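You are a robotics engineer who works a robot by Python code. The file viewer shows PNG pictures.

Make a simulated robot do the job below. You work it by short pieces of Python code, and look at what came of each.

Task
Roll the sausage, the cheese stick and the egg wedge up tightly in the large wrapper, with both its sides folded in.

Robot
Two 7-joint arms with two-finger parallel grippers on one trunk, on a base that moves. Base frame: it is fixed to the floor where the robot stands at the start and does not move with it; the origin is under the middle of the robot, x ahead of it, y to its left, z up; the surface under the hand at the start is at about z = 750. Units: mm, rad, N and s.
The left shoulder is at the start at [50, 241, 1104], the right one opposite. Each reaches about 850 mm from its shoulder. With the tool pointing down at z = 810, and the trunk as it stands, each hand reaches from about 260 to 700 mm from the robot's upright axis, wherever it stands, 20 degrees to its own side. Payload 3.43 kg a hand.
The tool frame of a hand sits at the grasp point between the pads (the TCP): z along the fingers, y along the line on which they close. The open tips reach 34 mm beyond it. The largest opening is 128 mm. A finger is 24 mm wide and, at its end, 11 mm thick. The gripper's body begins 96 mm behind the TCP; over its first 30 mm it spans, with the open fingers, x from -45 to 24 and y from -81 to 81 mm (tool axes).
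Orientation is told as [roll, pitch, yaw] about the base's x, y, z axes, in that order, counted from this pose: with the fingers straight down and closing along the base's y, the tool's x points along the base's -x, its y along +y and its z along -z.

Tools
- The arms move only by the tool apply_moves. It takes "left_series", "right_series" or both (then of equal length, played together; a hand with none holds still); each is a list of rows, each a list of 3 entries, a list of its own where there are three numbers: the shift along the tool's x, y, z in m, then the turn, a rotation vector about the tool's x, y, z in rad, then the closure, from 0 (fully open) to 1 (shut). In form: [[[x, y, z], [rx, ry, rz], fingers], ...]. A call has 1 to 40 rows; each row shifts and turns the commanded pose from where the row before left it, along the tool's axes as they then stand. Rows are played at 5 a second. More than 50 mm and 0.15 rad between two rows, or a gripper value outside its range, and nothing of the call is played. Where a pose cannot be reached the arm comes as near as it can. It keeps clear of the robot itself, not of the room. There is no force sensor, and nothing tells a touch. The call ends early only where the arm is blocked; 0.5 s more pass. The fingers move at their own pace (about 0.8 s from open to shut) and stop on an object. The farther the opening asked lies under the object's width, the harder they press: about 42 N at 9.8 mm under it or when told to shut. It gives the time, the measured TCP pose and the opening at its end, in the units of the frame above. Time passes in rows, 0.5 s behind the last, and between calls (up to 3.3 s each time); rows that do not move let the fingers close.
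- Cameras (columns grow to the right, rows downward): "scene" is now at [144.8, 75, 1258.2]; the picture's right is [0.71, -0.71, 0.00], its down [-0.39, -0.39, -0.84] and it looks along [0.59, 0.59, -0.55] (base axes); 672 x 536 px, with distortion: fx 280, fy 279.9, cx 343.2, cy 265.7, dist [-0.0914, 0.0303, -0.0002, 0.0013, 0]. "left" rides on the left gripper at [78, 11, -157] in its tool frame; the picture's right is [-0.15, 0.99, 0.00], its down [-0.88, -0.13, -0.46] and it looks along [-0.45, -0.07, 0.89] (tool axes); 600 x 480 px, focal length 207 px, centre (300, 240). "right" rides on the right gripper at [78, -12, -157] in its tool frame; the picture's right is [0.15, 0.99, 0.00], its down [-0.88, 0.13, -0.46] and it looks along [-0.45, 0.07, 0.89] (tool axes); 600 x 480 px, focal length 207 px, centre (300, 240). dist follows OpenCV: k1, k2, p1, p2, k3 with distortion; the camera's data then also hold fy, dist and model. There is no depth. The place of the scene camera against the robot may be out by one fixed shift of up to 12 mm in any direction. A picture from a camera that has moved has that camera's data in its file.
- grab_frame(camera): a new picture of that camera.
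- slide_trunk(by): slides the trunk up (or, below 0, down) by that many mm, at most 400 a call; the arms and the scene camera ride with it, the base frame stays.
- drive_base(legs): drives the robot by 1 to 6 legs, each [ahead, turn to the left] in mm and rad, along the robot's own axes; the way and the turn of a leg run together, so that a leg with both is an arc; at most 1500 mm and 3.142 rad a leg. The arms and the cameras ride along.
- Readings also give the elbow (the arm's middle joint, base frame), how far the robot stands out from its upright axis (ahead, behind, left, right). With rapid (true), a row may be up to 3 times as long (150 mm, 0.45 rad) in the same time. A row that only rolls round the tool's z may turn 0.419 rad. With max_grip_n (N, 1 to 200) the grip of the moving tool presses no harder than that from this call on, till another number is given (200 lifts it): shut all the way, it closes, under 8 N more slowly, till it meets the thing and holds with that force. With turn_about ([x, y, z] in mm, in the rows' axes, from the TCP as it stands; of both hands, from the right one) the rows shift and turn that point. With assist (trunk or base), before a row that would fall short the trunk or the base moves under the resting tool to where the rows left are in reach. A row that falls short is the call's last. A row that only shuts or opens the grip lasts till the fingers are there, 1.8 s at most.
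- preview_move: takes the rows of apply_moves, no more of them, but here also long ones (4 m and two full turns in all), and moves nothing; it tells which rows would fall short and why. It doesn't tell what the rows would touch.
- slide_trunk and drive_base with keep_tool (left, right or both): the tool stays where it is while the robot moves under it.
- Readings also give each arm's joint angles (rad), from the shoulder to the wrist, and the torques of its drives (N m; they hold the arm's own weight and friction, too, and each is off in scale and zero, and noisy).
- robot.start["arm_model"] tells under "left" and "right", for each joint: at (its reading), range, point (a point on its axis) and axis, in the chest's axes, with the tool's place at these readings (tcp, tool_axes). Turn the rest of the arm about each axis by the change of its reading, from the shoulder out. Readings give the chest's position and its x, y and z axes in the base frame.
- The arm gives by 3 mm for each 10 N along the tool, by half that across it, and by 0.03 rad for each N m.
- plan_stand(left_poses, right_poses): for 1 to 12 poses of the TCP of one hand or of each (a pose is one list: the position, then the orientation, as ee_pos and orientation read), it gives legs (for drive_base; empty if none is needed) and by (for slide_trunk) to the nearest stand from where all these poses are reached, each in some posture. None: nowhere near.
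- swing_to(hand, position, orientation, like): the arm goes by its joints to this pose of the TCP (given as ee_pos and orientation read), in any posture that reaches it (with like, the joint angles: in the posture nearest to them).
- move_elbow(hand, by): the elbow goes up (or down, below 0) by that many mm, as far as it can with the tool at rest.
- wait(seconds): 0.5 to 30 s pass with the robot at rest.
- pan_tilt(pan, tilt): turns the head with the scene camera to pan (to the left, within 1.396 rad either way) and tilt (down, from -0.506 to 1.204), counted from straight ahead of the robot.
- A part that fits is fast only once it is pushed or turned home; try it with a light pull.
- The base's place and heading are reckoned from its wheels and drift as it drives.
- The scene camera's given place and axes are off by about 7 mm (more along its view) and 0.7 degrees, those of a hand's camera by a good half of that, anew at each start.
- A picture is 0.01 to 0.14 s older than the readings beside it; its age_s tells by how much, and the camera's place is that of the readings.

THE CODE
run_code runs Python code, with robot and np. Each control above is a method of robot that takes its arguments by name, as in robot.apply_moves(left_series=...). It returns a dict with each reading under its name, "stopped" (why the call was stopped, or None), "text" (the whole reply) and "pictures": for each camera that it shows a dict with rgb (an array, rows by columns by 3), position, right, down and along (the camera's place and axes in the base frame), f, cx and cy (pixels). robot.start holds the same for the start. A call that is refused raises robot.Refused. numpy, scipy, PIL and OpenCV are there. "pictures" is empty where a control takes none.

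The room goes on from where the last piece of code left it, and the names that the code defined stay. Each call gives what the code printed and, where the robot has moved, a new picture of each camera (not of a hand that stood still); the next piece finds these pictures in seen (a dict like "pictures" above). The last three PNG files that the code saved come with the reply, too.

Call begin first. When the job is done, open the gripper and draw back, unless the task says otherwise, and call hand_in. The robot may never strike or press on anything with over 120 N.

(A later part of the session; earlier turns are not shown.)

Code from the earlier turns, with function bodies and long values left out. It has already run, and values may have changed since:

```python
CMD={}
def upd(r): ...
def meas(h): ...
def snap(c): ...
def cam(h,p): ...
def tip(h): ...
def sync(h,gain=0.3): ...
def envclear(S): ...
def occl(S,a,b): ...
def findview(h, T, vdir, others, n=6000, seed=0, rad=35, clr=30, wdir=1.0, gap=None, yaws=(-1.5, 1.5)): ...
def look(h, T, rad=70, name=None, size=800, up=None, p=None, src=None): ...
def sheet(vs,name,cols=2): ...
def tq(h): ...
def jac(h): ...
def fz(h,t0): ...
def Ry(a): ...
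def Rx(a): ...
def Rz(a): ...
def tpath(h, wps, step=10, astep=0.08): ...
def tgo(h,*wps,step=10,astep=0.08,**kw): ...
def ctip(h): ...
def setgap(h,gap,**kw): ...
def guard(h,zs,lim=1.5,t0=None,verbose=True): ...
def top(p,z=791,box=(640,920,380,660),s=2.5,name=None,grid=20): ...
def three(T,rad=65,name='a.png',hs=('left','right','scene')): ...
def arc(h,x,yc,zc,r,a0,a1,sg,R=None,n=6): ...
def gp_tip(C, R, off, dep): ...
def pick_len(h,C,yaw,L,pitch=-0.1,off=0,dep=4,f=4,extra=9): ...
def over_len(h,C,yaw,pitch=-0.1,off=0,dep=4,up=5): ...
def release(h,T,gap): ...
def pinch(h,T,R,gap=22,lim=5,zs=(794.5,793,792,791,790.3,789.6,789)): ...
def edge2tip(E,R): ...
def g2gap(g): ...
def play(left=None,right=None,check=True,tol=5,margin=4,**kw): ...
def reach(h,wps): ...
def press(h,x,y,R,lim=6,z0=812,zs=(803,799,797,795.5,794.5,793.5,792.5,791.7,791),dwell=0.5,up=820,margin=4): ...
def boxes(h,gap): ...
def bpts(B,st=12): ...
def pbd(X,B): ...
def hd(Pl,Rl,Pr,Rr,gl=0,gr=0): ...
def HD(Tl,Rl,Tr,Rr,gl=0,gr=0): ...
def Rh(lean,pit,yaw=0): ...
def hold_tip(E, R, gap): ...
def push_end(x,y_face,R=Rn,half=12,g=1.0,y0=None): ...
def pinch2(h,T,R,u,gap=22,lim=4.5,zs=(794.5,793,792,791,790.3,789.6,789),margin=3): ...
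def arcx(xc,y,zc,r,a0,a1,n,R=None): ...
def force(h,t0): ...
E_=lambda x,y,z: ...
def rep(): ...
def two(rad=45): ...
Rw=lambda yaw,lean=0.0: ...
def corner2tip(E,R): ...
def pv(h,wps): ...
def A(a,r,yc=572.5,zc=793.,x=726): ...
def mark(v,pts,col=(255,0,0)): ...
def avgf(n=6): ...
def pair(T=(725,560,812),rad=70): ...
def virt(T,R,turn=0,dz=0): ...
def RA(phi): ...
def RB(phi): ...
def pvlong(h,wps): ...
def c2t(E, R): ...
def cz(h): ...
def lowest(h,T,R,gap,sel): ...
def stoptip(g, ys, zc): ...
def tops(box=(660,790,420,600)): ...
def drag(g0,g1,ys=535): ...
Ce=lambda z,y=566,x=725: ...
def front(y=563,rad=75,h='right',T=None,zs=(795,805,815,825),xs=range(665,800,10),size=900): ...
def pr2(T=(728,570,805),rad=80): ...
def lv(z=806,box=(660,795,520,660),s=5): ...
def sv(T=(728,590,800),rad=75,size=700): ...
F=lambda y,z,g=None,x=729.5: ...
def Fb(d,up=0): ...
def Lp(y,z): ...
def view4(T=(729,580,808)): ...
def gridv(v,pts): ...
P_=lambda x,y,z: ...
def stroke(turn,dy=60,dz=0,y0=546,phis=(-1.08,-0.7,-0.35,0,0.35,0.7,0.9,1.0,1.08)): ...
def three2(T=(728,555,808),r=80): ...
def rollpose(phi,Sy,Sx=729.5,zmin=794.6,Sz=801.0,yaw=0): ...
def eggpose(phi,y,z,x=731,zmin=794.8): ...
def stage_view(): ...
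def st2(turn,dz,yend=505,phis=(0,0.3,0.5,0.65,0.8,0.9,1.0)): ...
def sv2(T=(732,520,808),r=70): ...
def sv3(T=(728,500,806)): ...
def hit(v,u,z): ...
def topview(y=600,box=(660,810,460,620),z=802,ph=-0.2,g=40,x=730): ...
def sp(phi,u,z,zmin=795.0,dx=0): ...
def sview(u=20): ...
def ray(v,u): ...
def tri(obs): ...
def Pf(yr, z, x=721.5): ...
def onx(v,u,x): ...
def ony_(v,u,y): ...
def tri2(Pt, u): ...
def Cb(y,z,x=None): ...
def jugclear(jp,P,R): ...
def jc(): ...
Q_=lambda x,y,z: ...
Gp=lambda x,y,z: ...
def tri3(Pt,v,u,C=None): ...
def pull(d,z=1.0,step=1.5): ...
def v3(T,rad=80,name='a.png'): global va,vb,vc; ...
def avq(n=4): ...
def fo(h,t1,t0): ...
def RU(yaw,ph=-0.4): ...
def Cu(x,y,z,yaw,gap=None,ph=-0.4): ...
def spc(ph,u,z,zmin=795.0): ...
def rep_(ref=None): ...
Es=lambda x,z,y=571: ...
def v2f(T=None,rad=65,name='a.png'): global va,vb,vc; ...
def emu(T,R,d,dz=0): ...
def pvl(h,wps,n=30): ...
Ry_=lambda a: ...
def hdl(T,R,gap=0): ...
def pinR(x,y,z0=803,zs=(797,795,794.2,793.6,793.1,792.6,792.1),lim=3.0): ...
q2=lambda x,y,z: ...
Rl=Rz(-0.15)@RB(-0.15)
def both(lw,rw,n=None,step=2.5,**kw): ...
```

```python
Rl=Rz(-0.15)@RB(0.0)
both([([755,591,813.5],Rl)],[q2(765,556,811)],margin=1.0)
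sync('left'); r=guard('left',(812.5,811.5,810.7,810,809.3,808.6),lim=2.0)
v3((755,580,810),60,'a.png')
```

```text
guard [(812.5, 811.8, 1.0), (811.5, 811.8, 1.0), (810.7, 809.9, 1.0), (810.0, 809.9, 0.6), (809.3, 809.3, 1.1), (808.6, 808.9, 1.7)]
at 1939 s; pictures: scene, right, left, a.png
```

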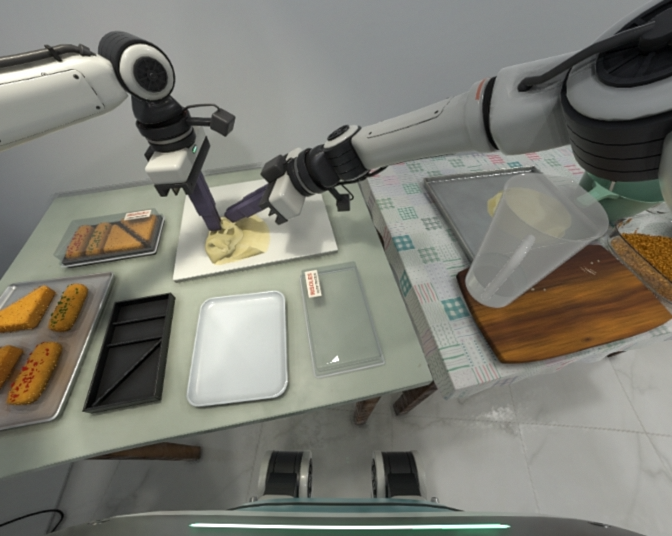

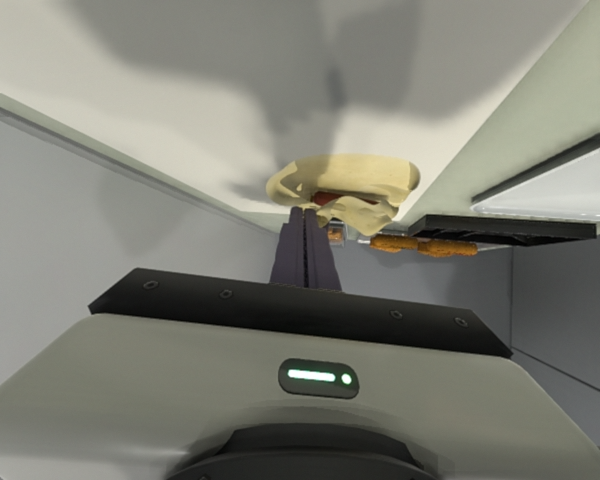

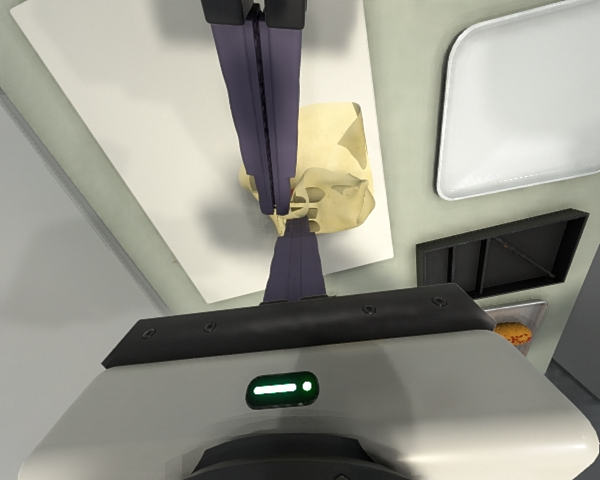

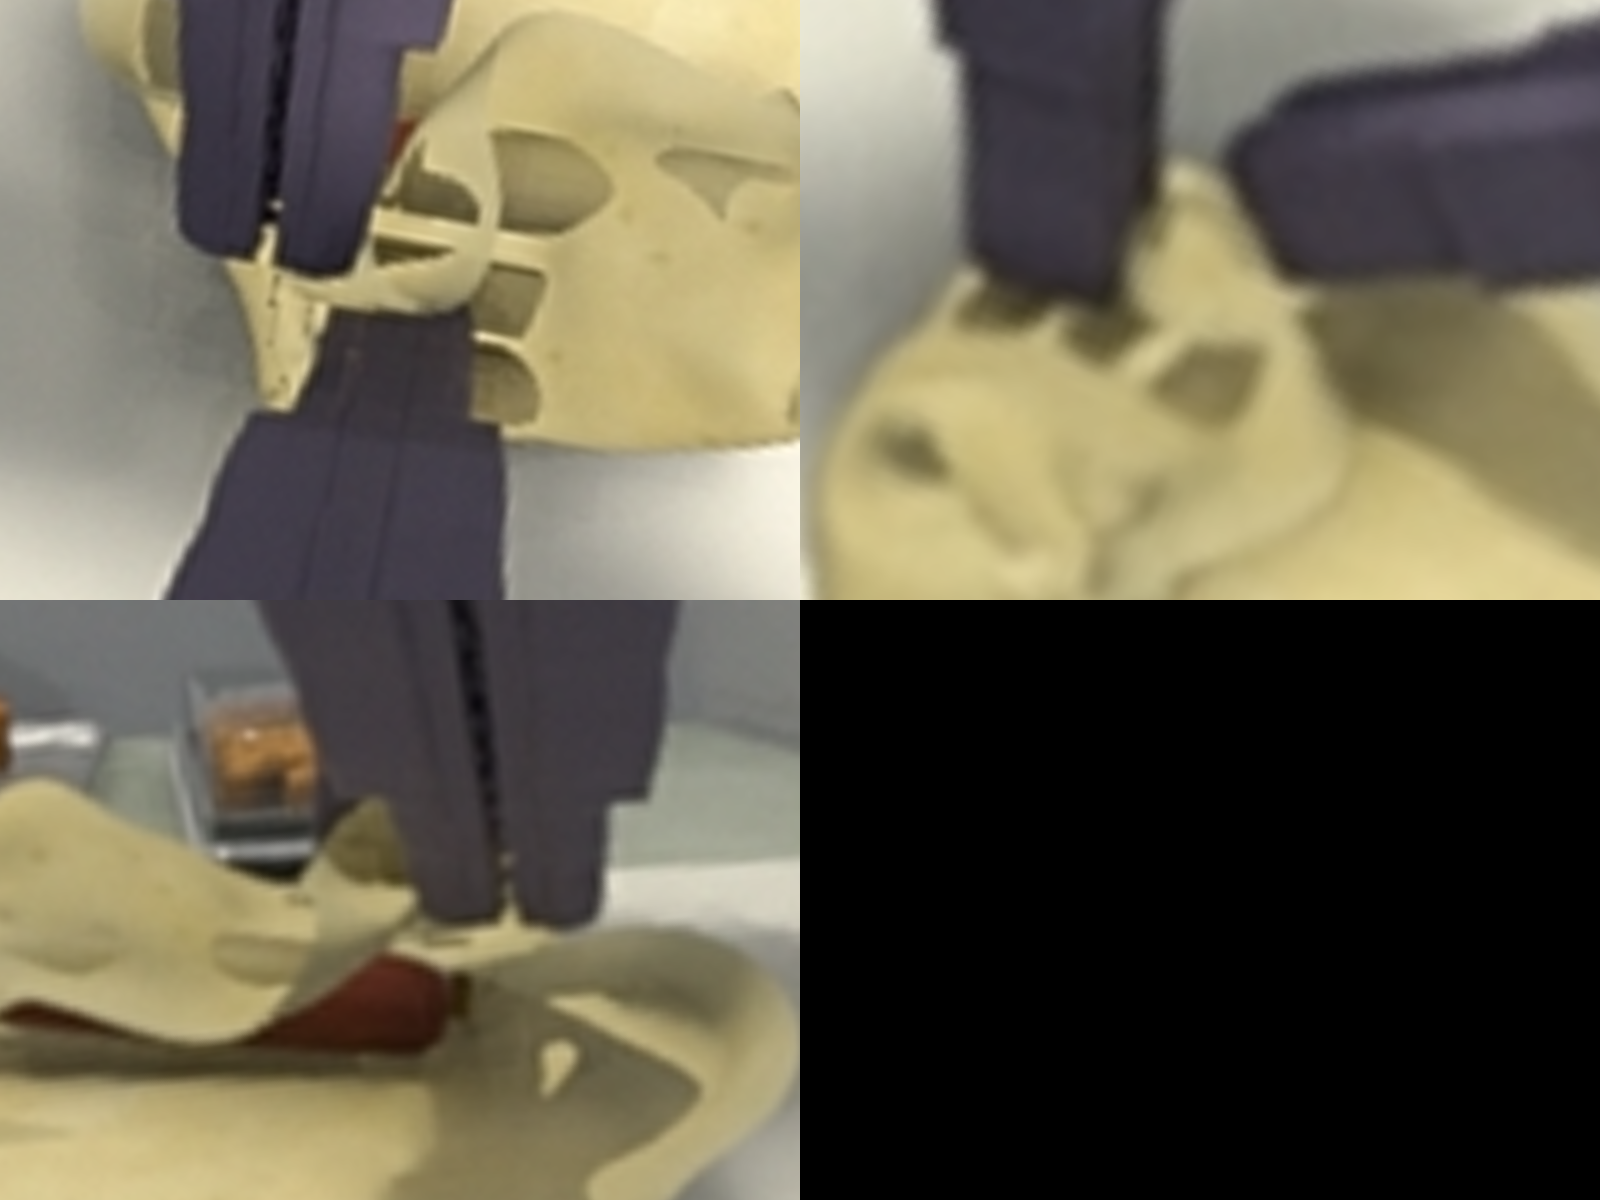

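```python
T=ctip('left'); tgo('left',(T+[0,0,-0.7],),check=False,tol=8,margin=0)
tgo('right',q2(770,550,818),q2(790,535,830),q2(812,535,828),step=5)
upd(robot.wait(seconds=0.5)); print(tip('left'))
v3((762,565,808),65,'a.png')
```

```text
[755.123 592.528 806.2  ]
at 1943 s; pictures: scene, right, a.png
```

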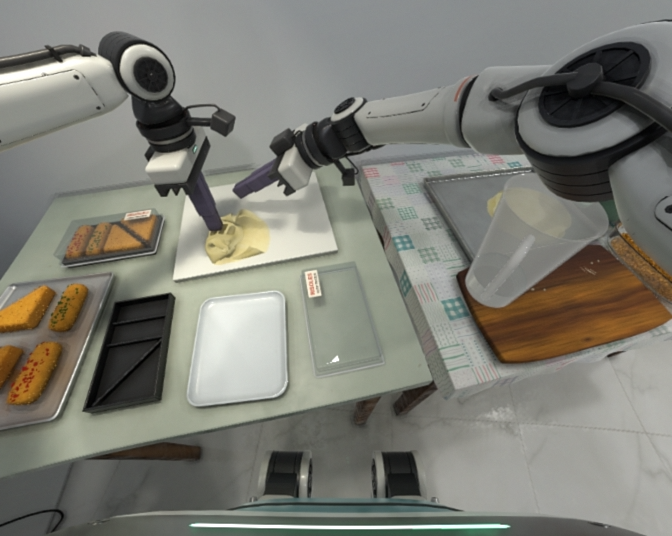

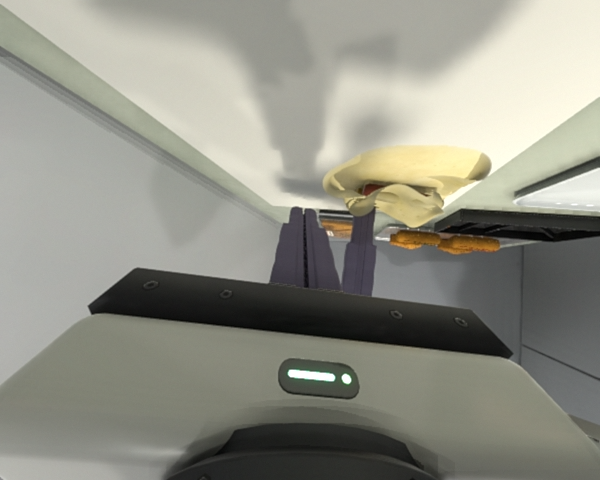

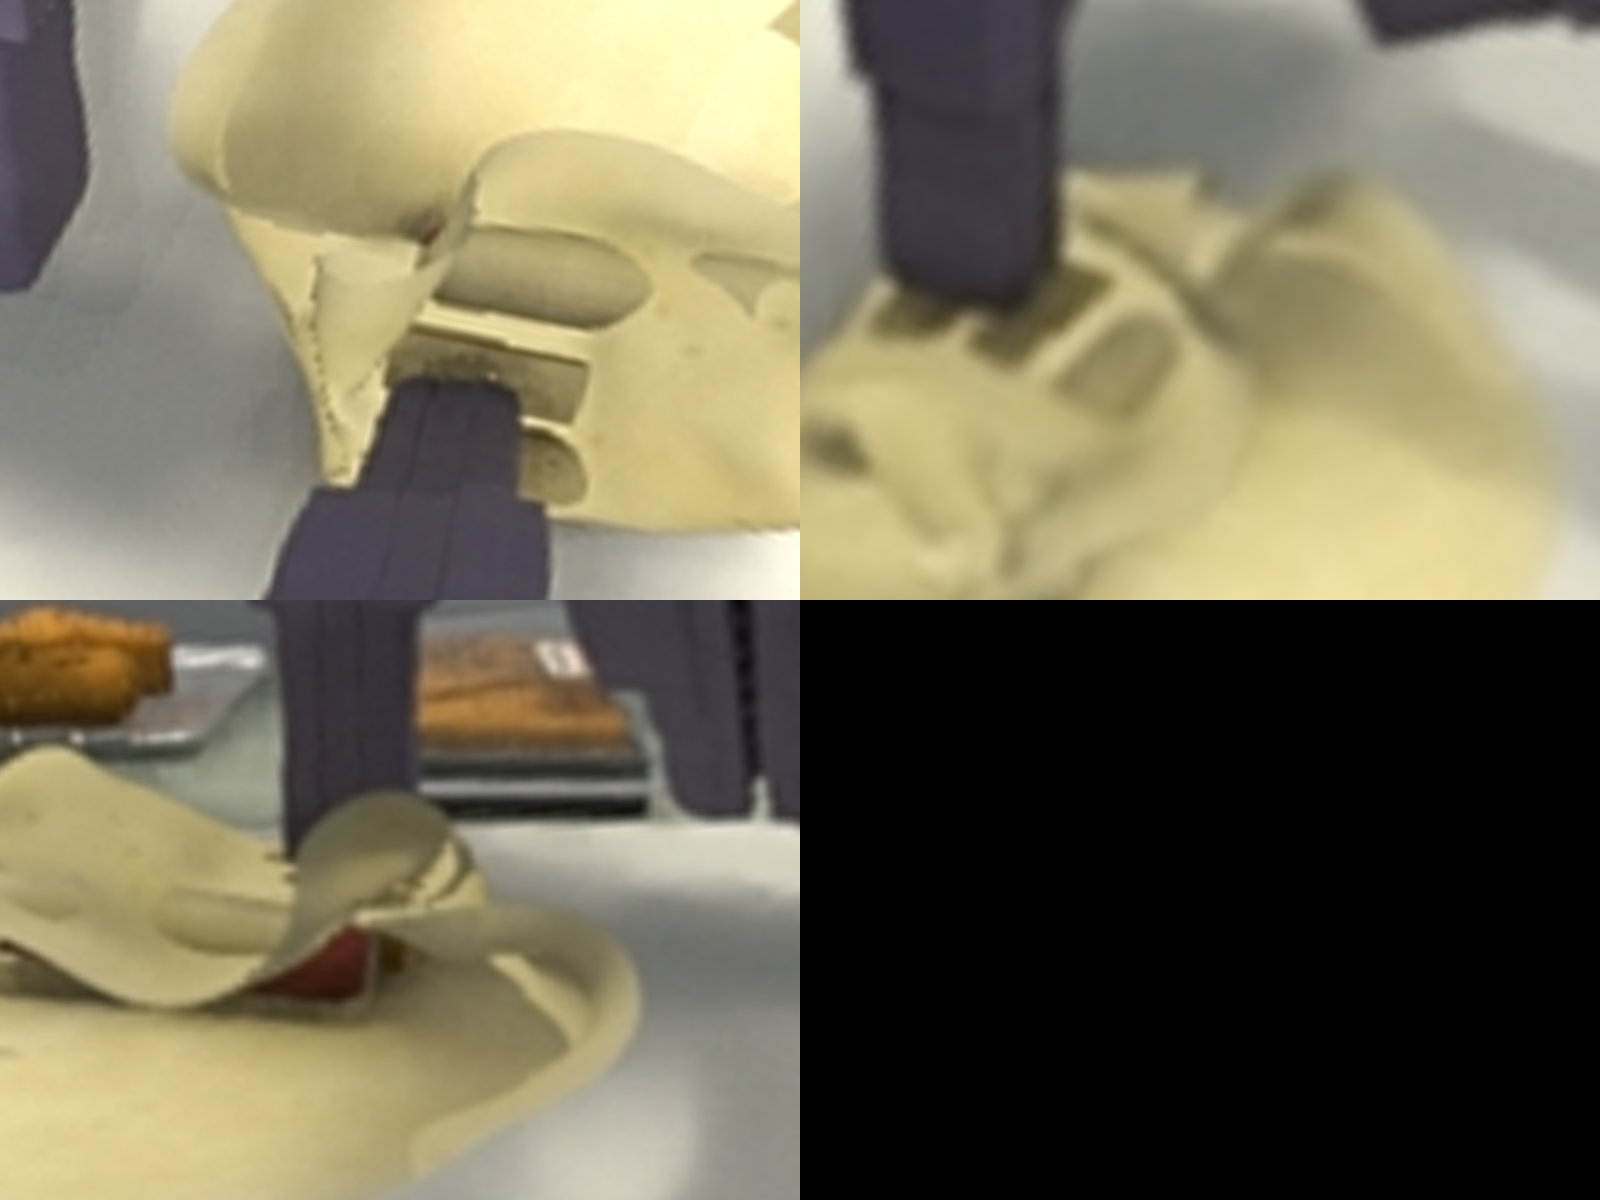

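```python
pl=cam('left',snap('left')); top(pl,808,(660,820,490,630),5.5,None,10).save('b.png')
tgo('right',q2(785,540,838),q2(750,556,836),step=8)
tgo('right',q2(749,558,822),q2(749,558,816),step=3,margin=2)
print(tip('right'),jc())
v3((755,565,808),60,'a.png')
```

```text
[750.81  563.459 827.459] ((75, 123), array([ 473.,  196., 1134.]), array([673., 350., 972.]))
at 1947 s; pictures: scene, right, b.png, a.png
```

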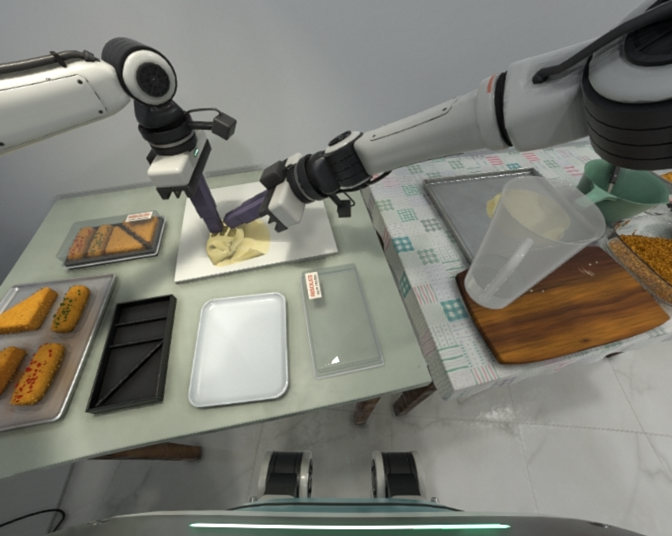

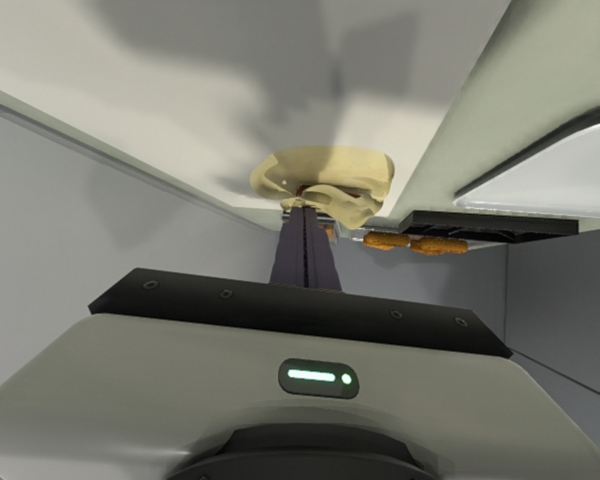

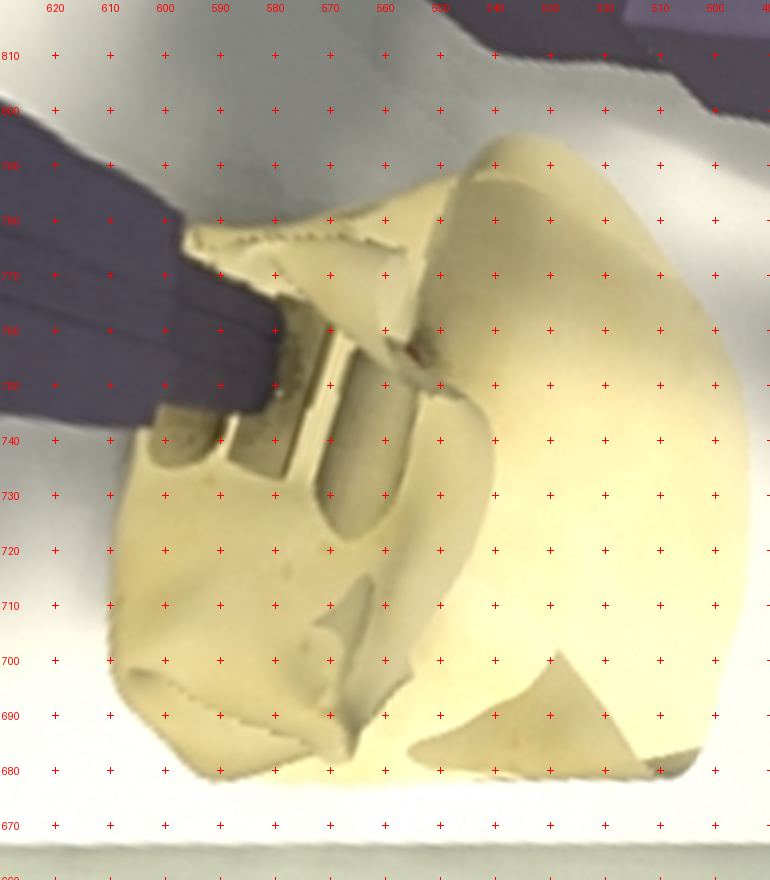

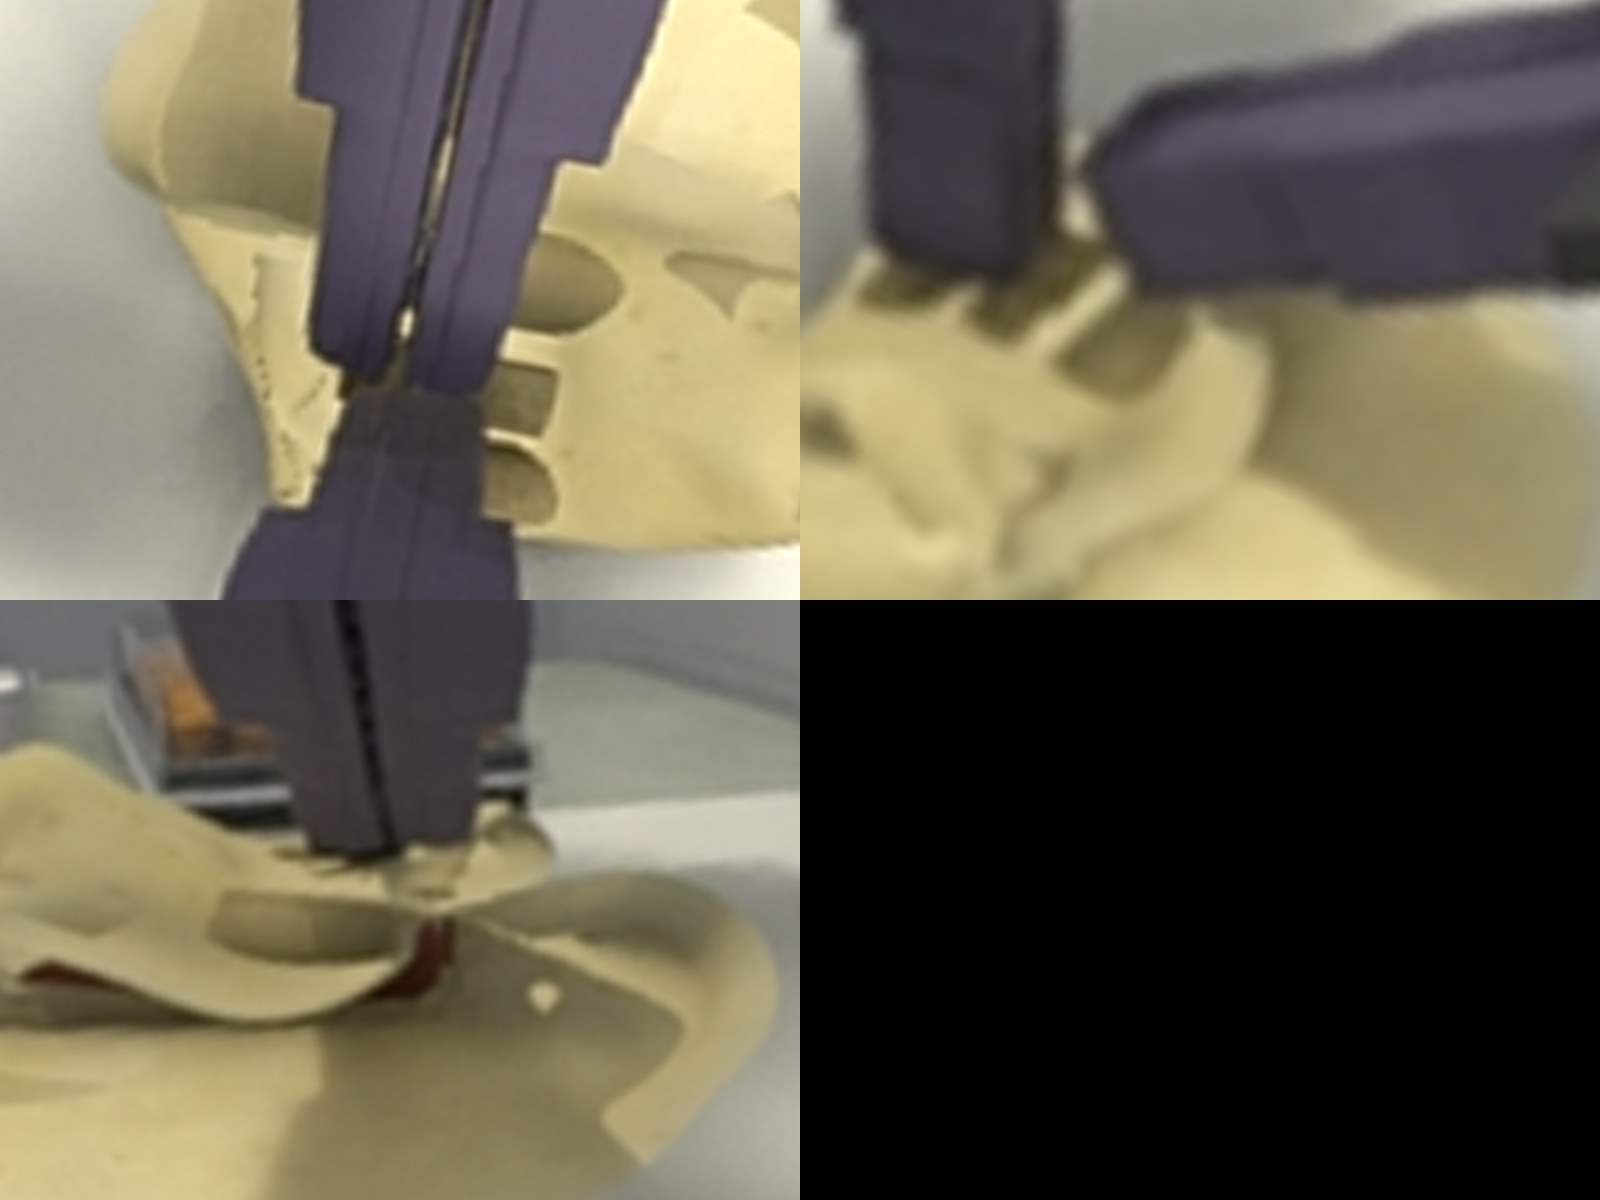

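```python
tgo('right',q2(750,552,826),q2(765,538,834),q2(812,530,828),step=8,margin=2)
tgo('right',q2(812,534,803),step=6)
tgo('right',q2(795,537,803),q2(778,539,803),step=4)
v3((762,555,805),60,'a.png')
tgo('right',q2(765,540,802),q2(756,541,800.5),step=3)
print(tip('right'),jc())
v3((762,555,805),60,'b.png')
```

```text
[759.358 546.198 812.388] ((59, 111), array([ 473.,  190., 1122.]), array([679., 333., 957.]))
at 1956 s; pictures: scene, right, a.png, b.png
```

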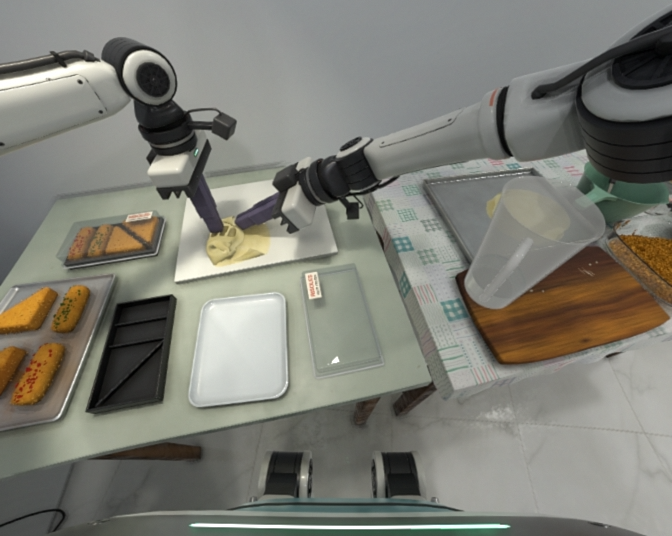

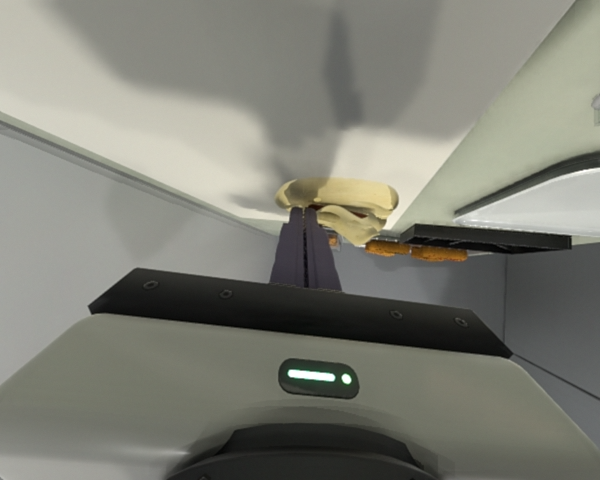

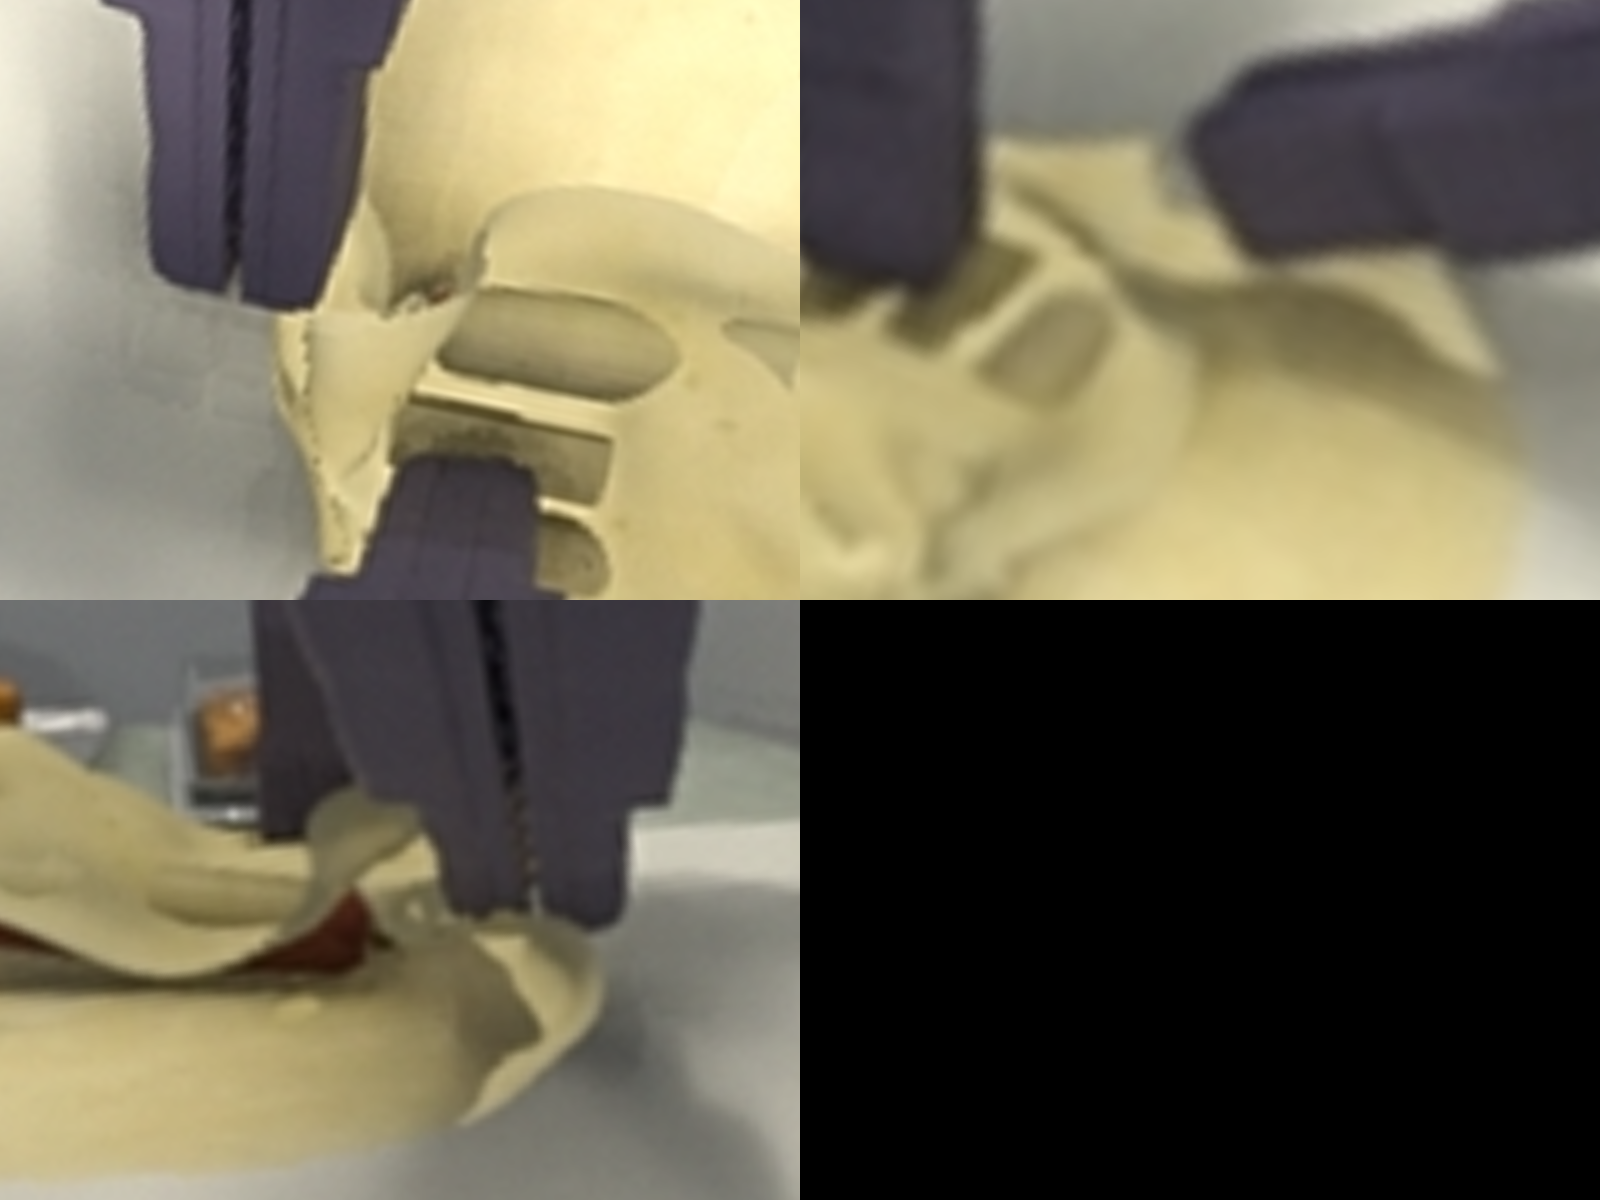

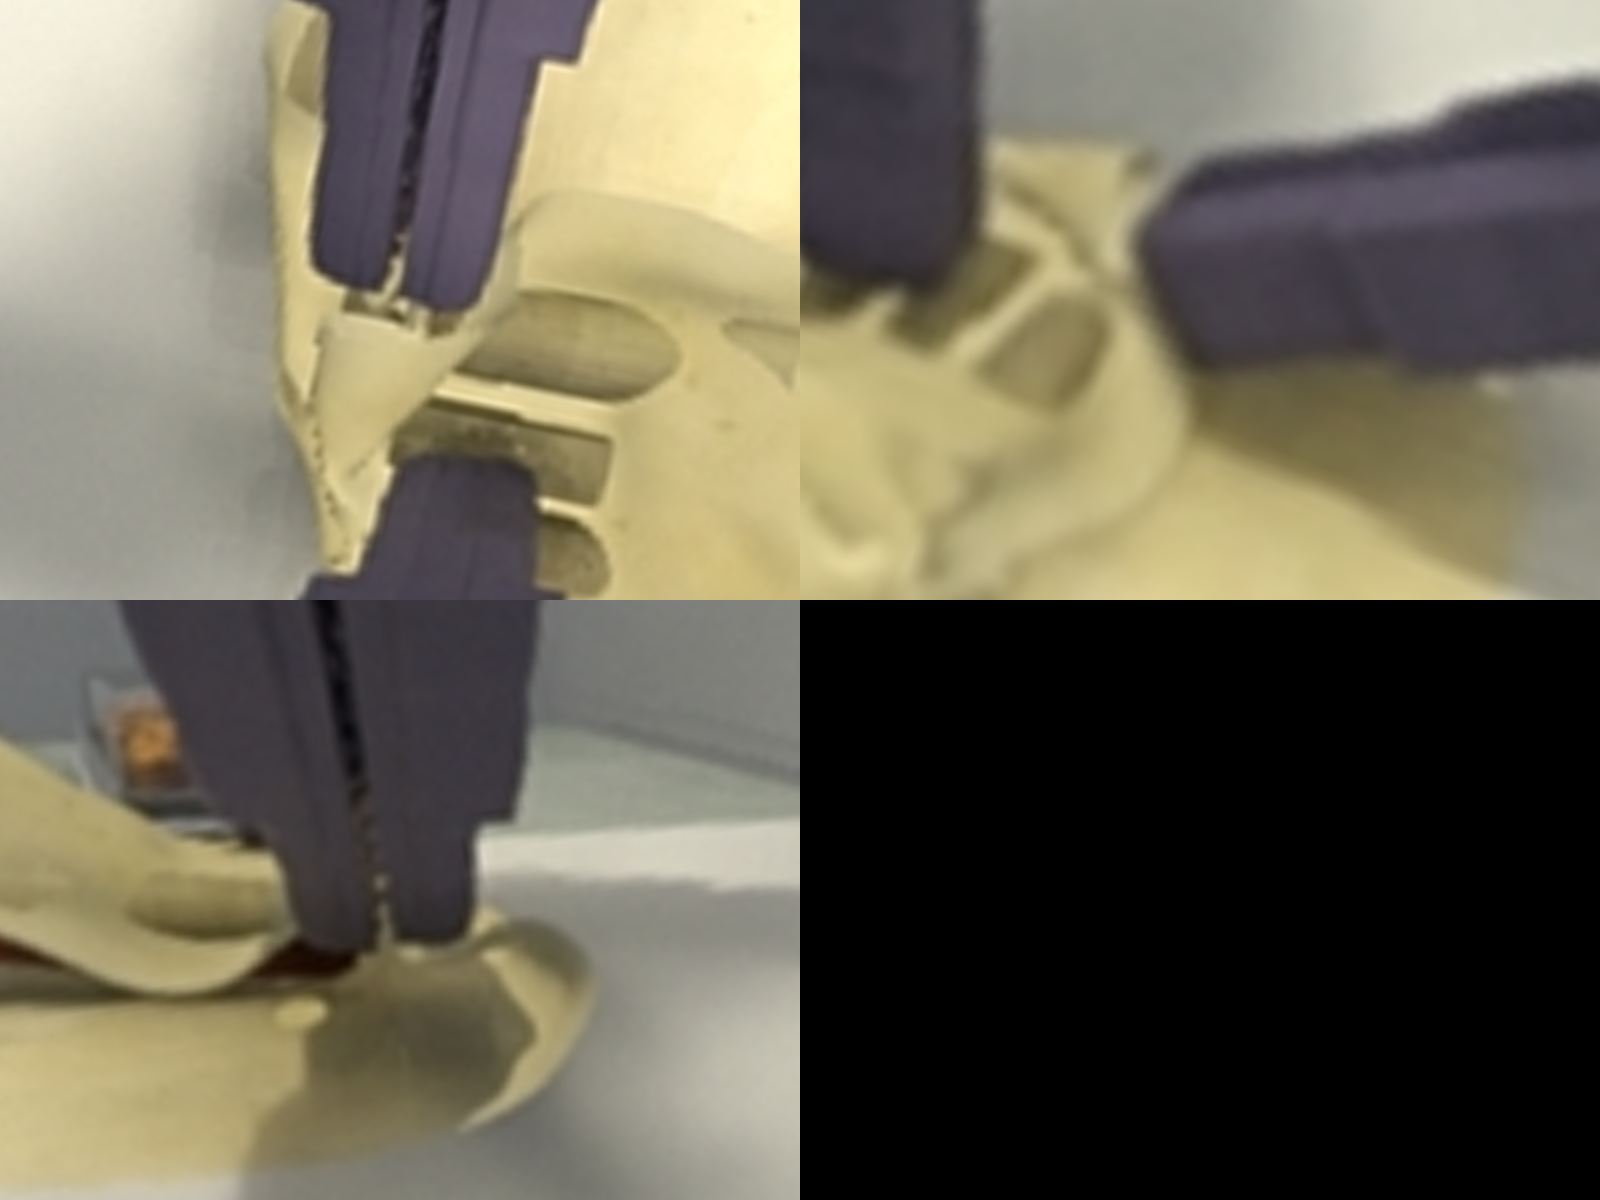

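```python
tgo('right',q2(770,538,803),q2(790,533,806),q2(808,530,806),step=5)
tgo('right',q2(808,530,796),step=3); print(tip('right'))
tgo('right',q2(790,533,796),q2(778,535,797),step=3); print(tip('right'))
v3((762,550,803),55,'a.png')
```

```text
[811.409 535.94  807.731]
[780.4   539.562 809.259]
at 1963 s; pictures: scene, right, a.png
```

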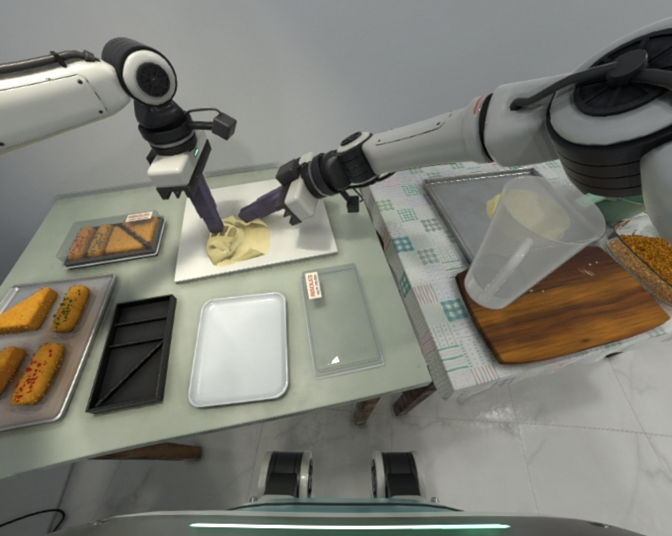

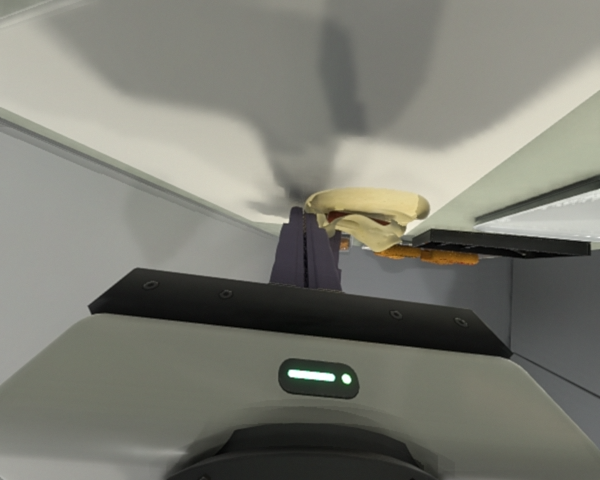

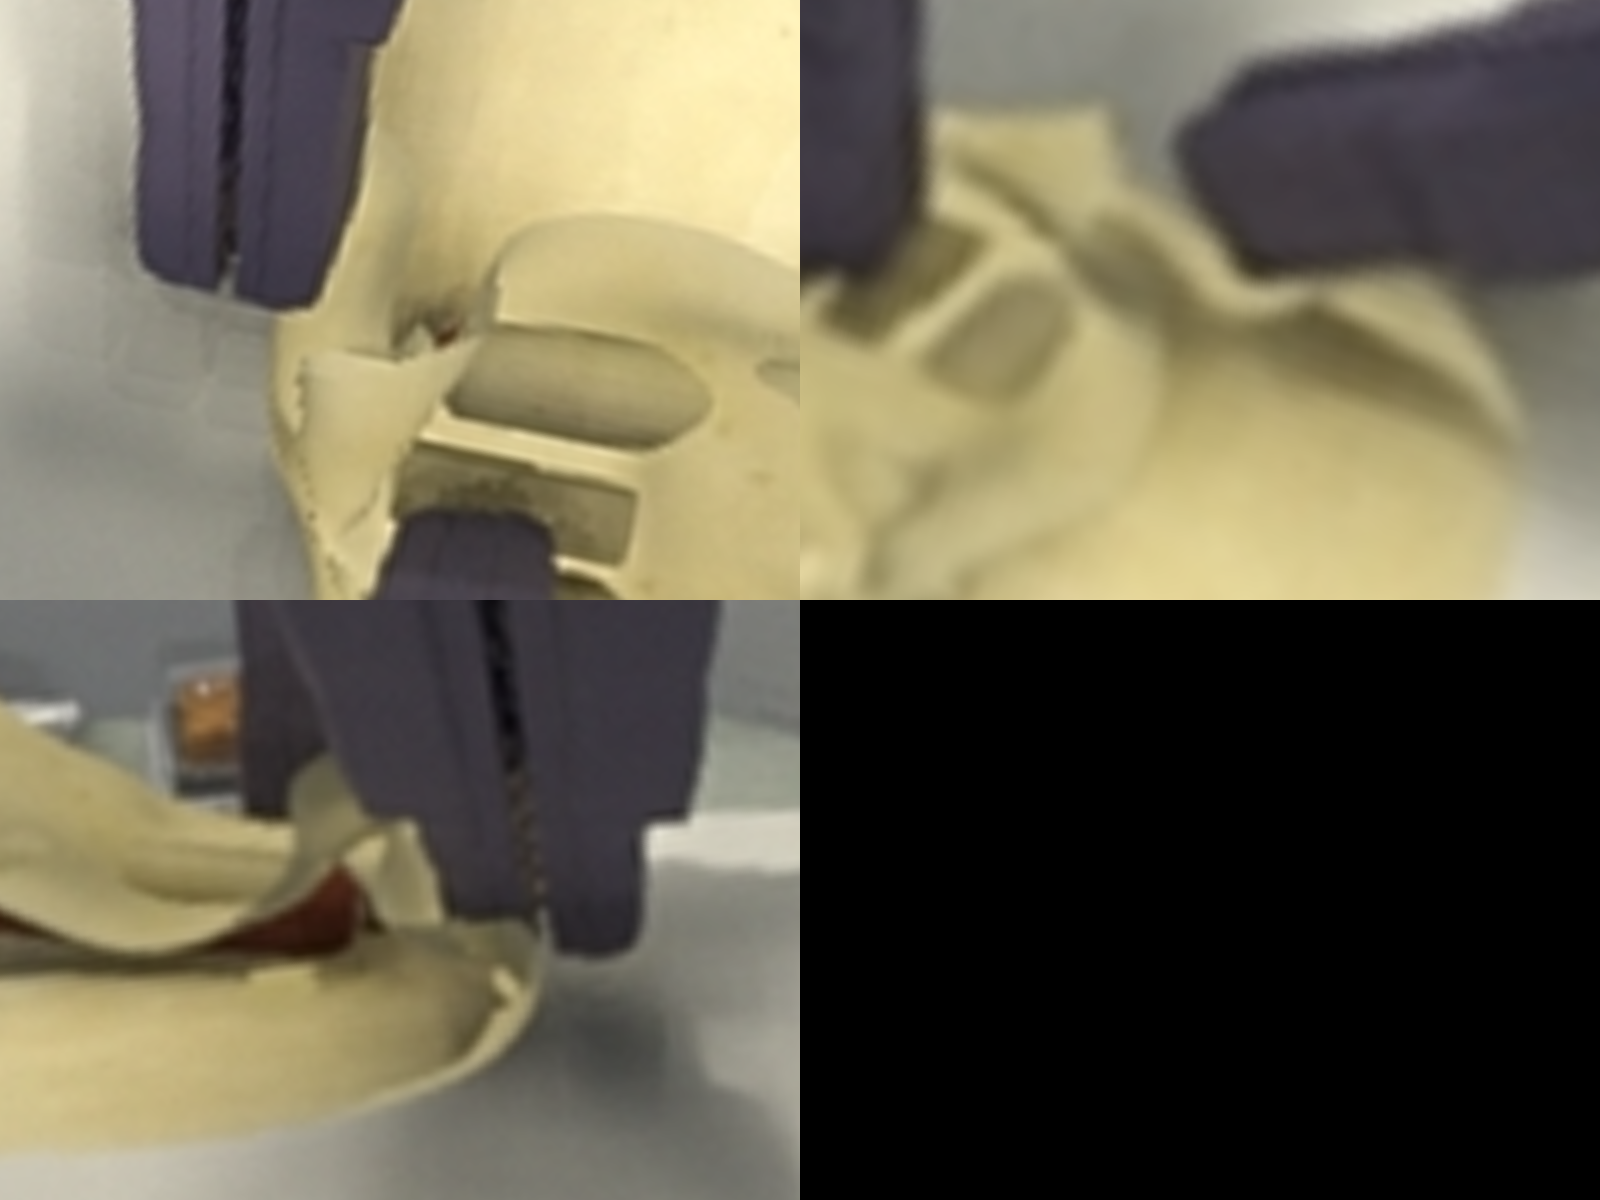

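```python
def rcorner(): P,R=meas('right'); return np.round(tip('right')+12*R[:,0],1)
a0,b0=avq(2)
tgo('right',q2(777,535,794.5),step=2,check=False,tol=8); a1,b1=avq(1); print(rcorner(),fo('right',b1,b0))
tgo('right',q2(767,536,794.5),step=2,check=False,tol=8); a1,b1=avq(1); print(rcorner(),fo('right',b1,b0))
v3((762,550,803),55,'a.png')
```

```text
[777.8 534.9 795.6] [-0.86  0.19  0.36]
[767.9 535.4 796.7] [-0.31  0.5   0.05]
at 1967 s; pictures: scene, right, a.png
```

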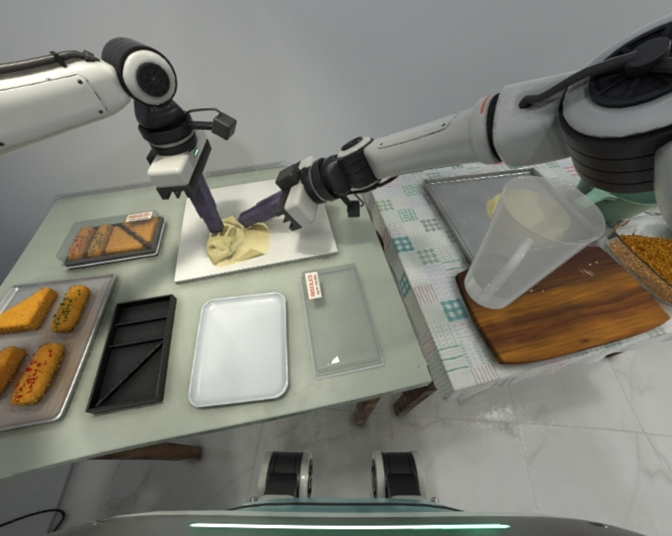

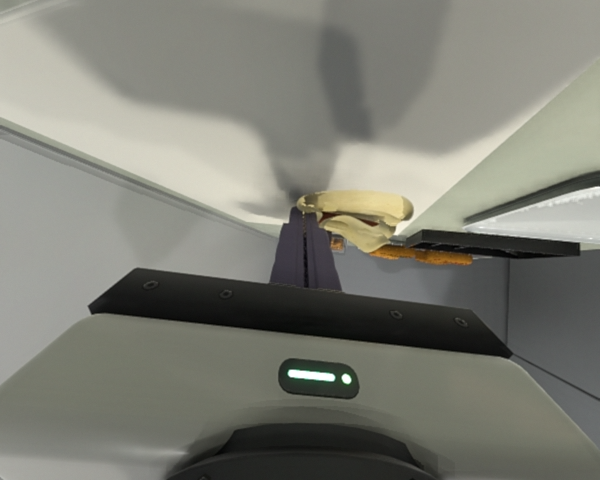

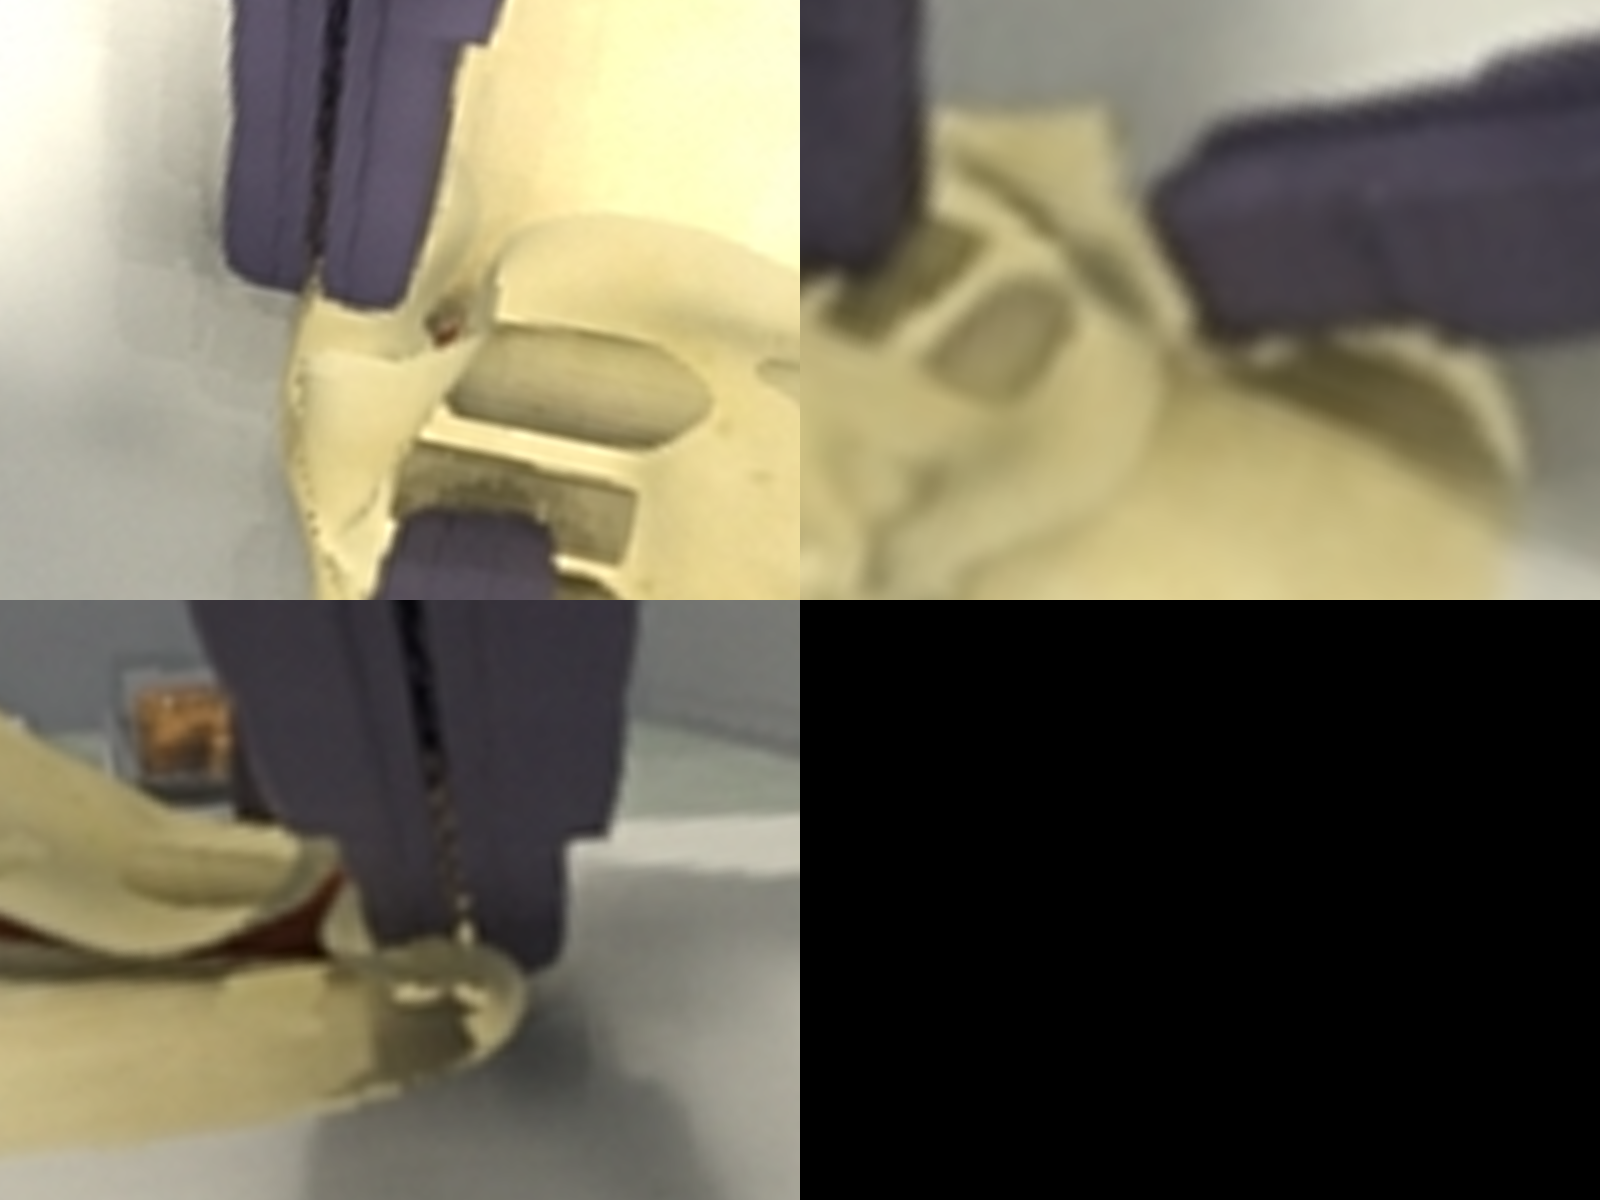

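```python
tgo('right',q2(760,536,794.0),q2(753,536,793.8),step=2,check=False,tol=8); a1,b1=avq(1); print(rcorner(),fo('right',b1,b0))
v3((755,550,803),55,'a.png')
```

```text
[753.5 535.4 794.4] [-0.53  1.41 -0.2 ]
at 1969 s; pictures: scene, right, a.png
```

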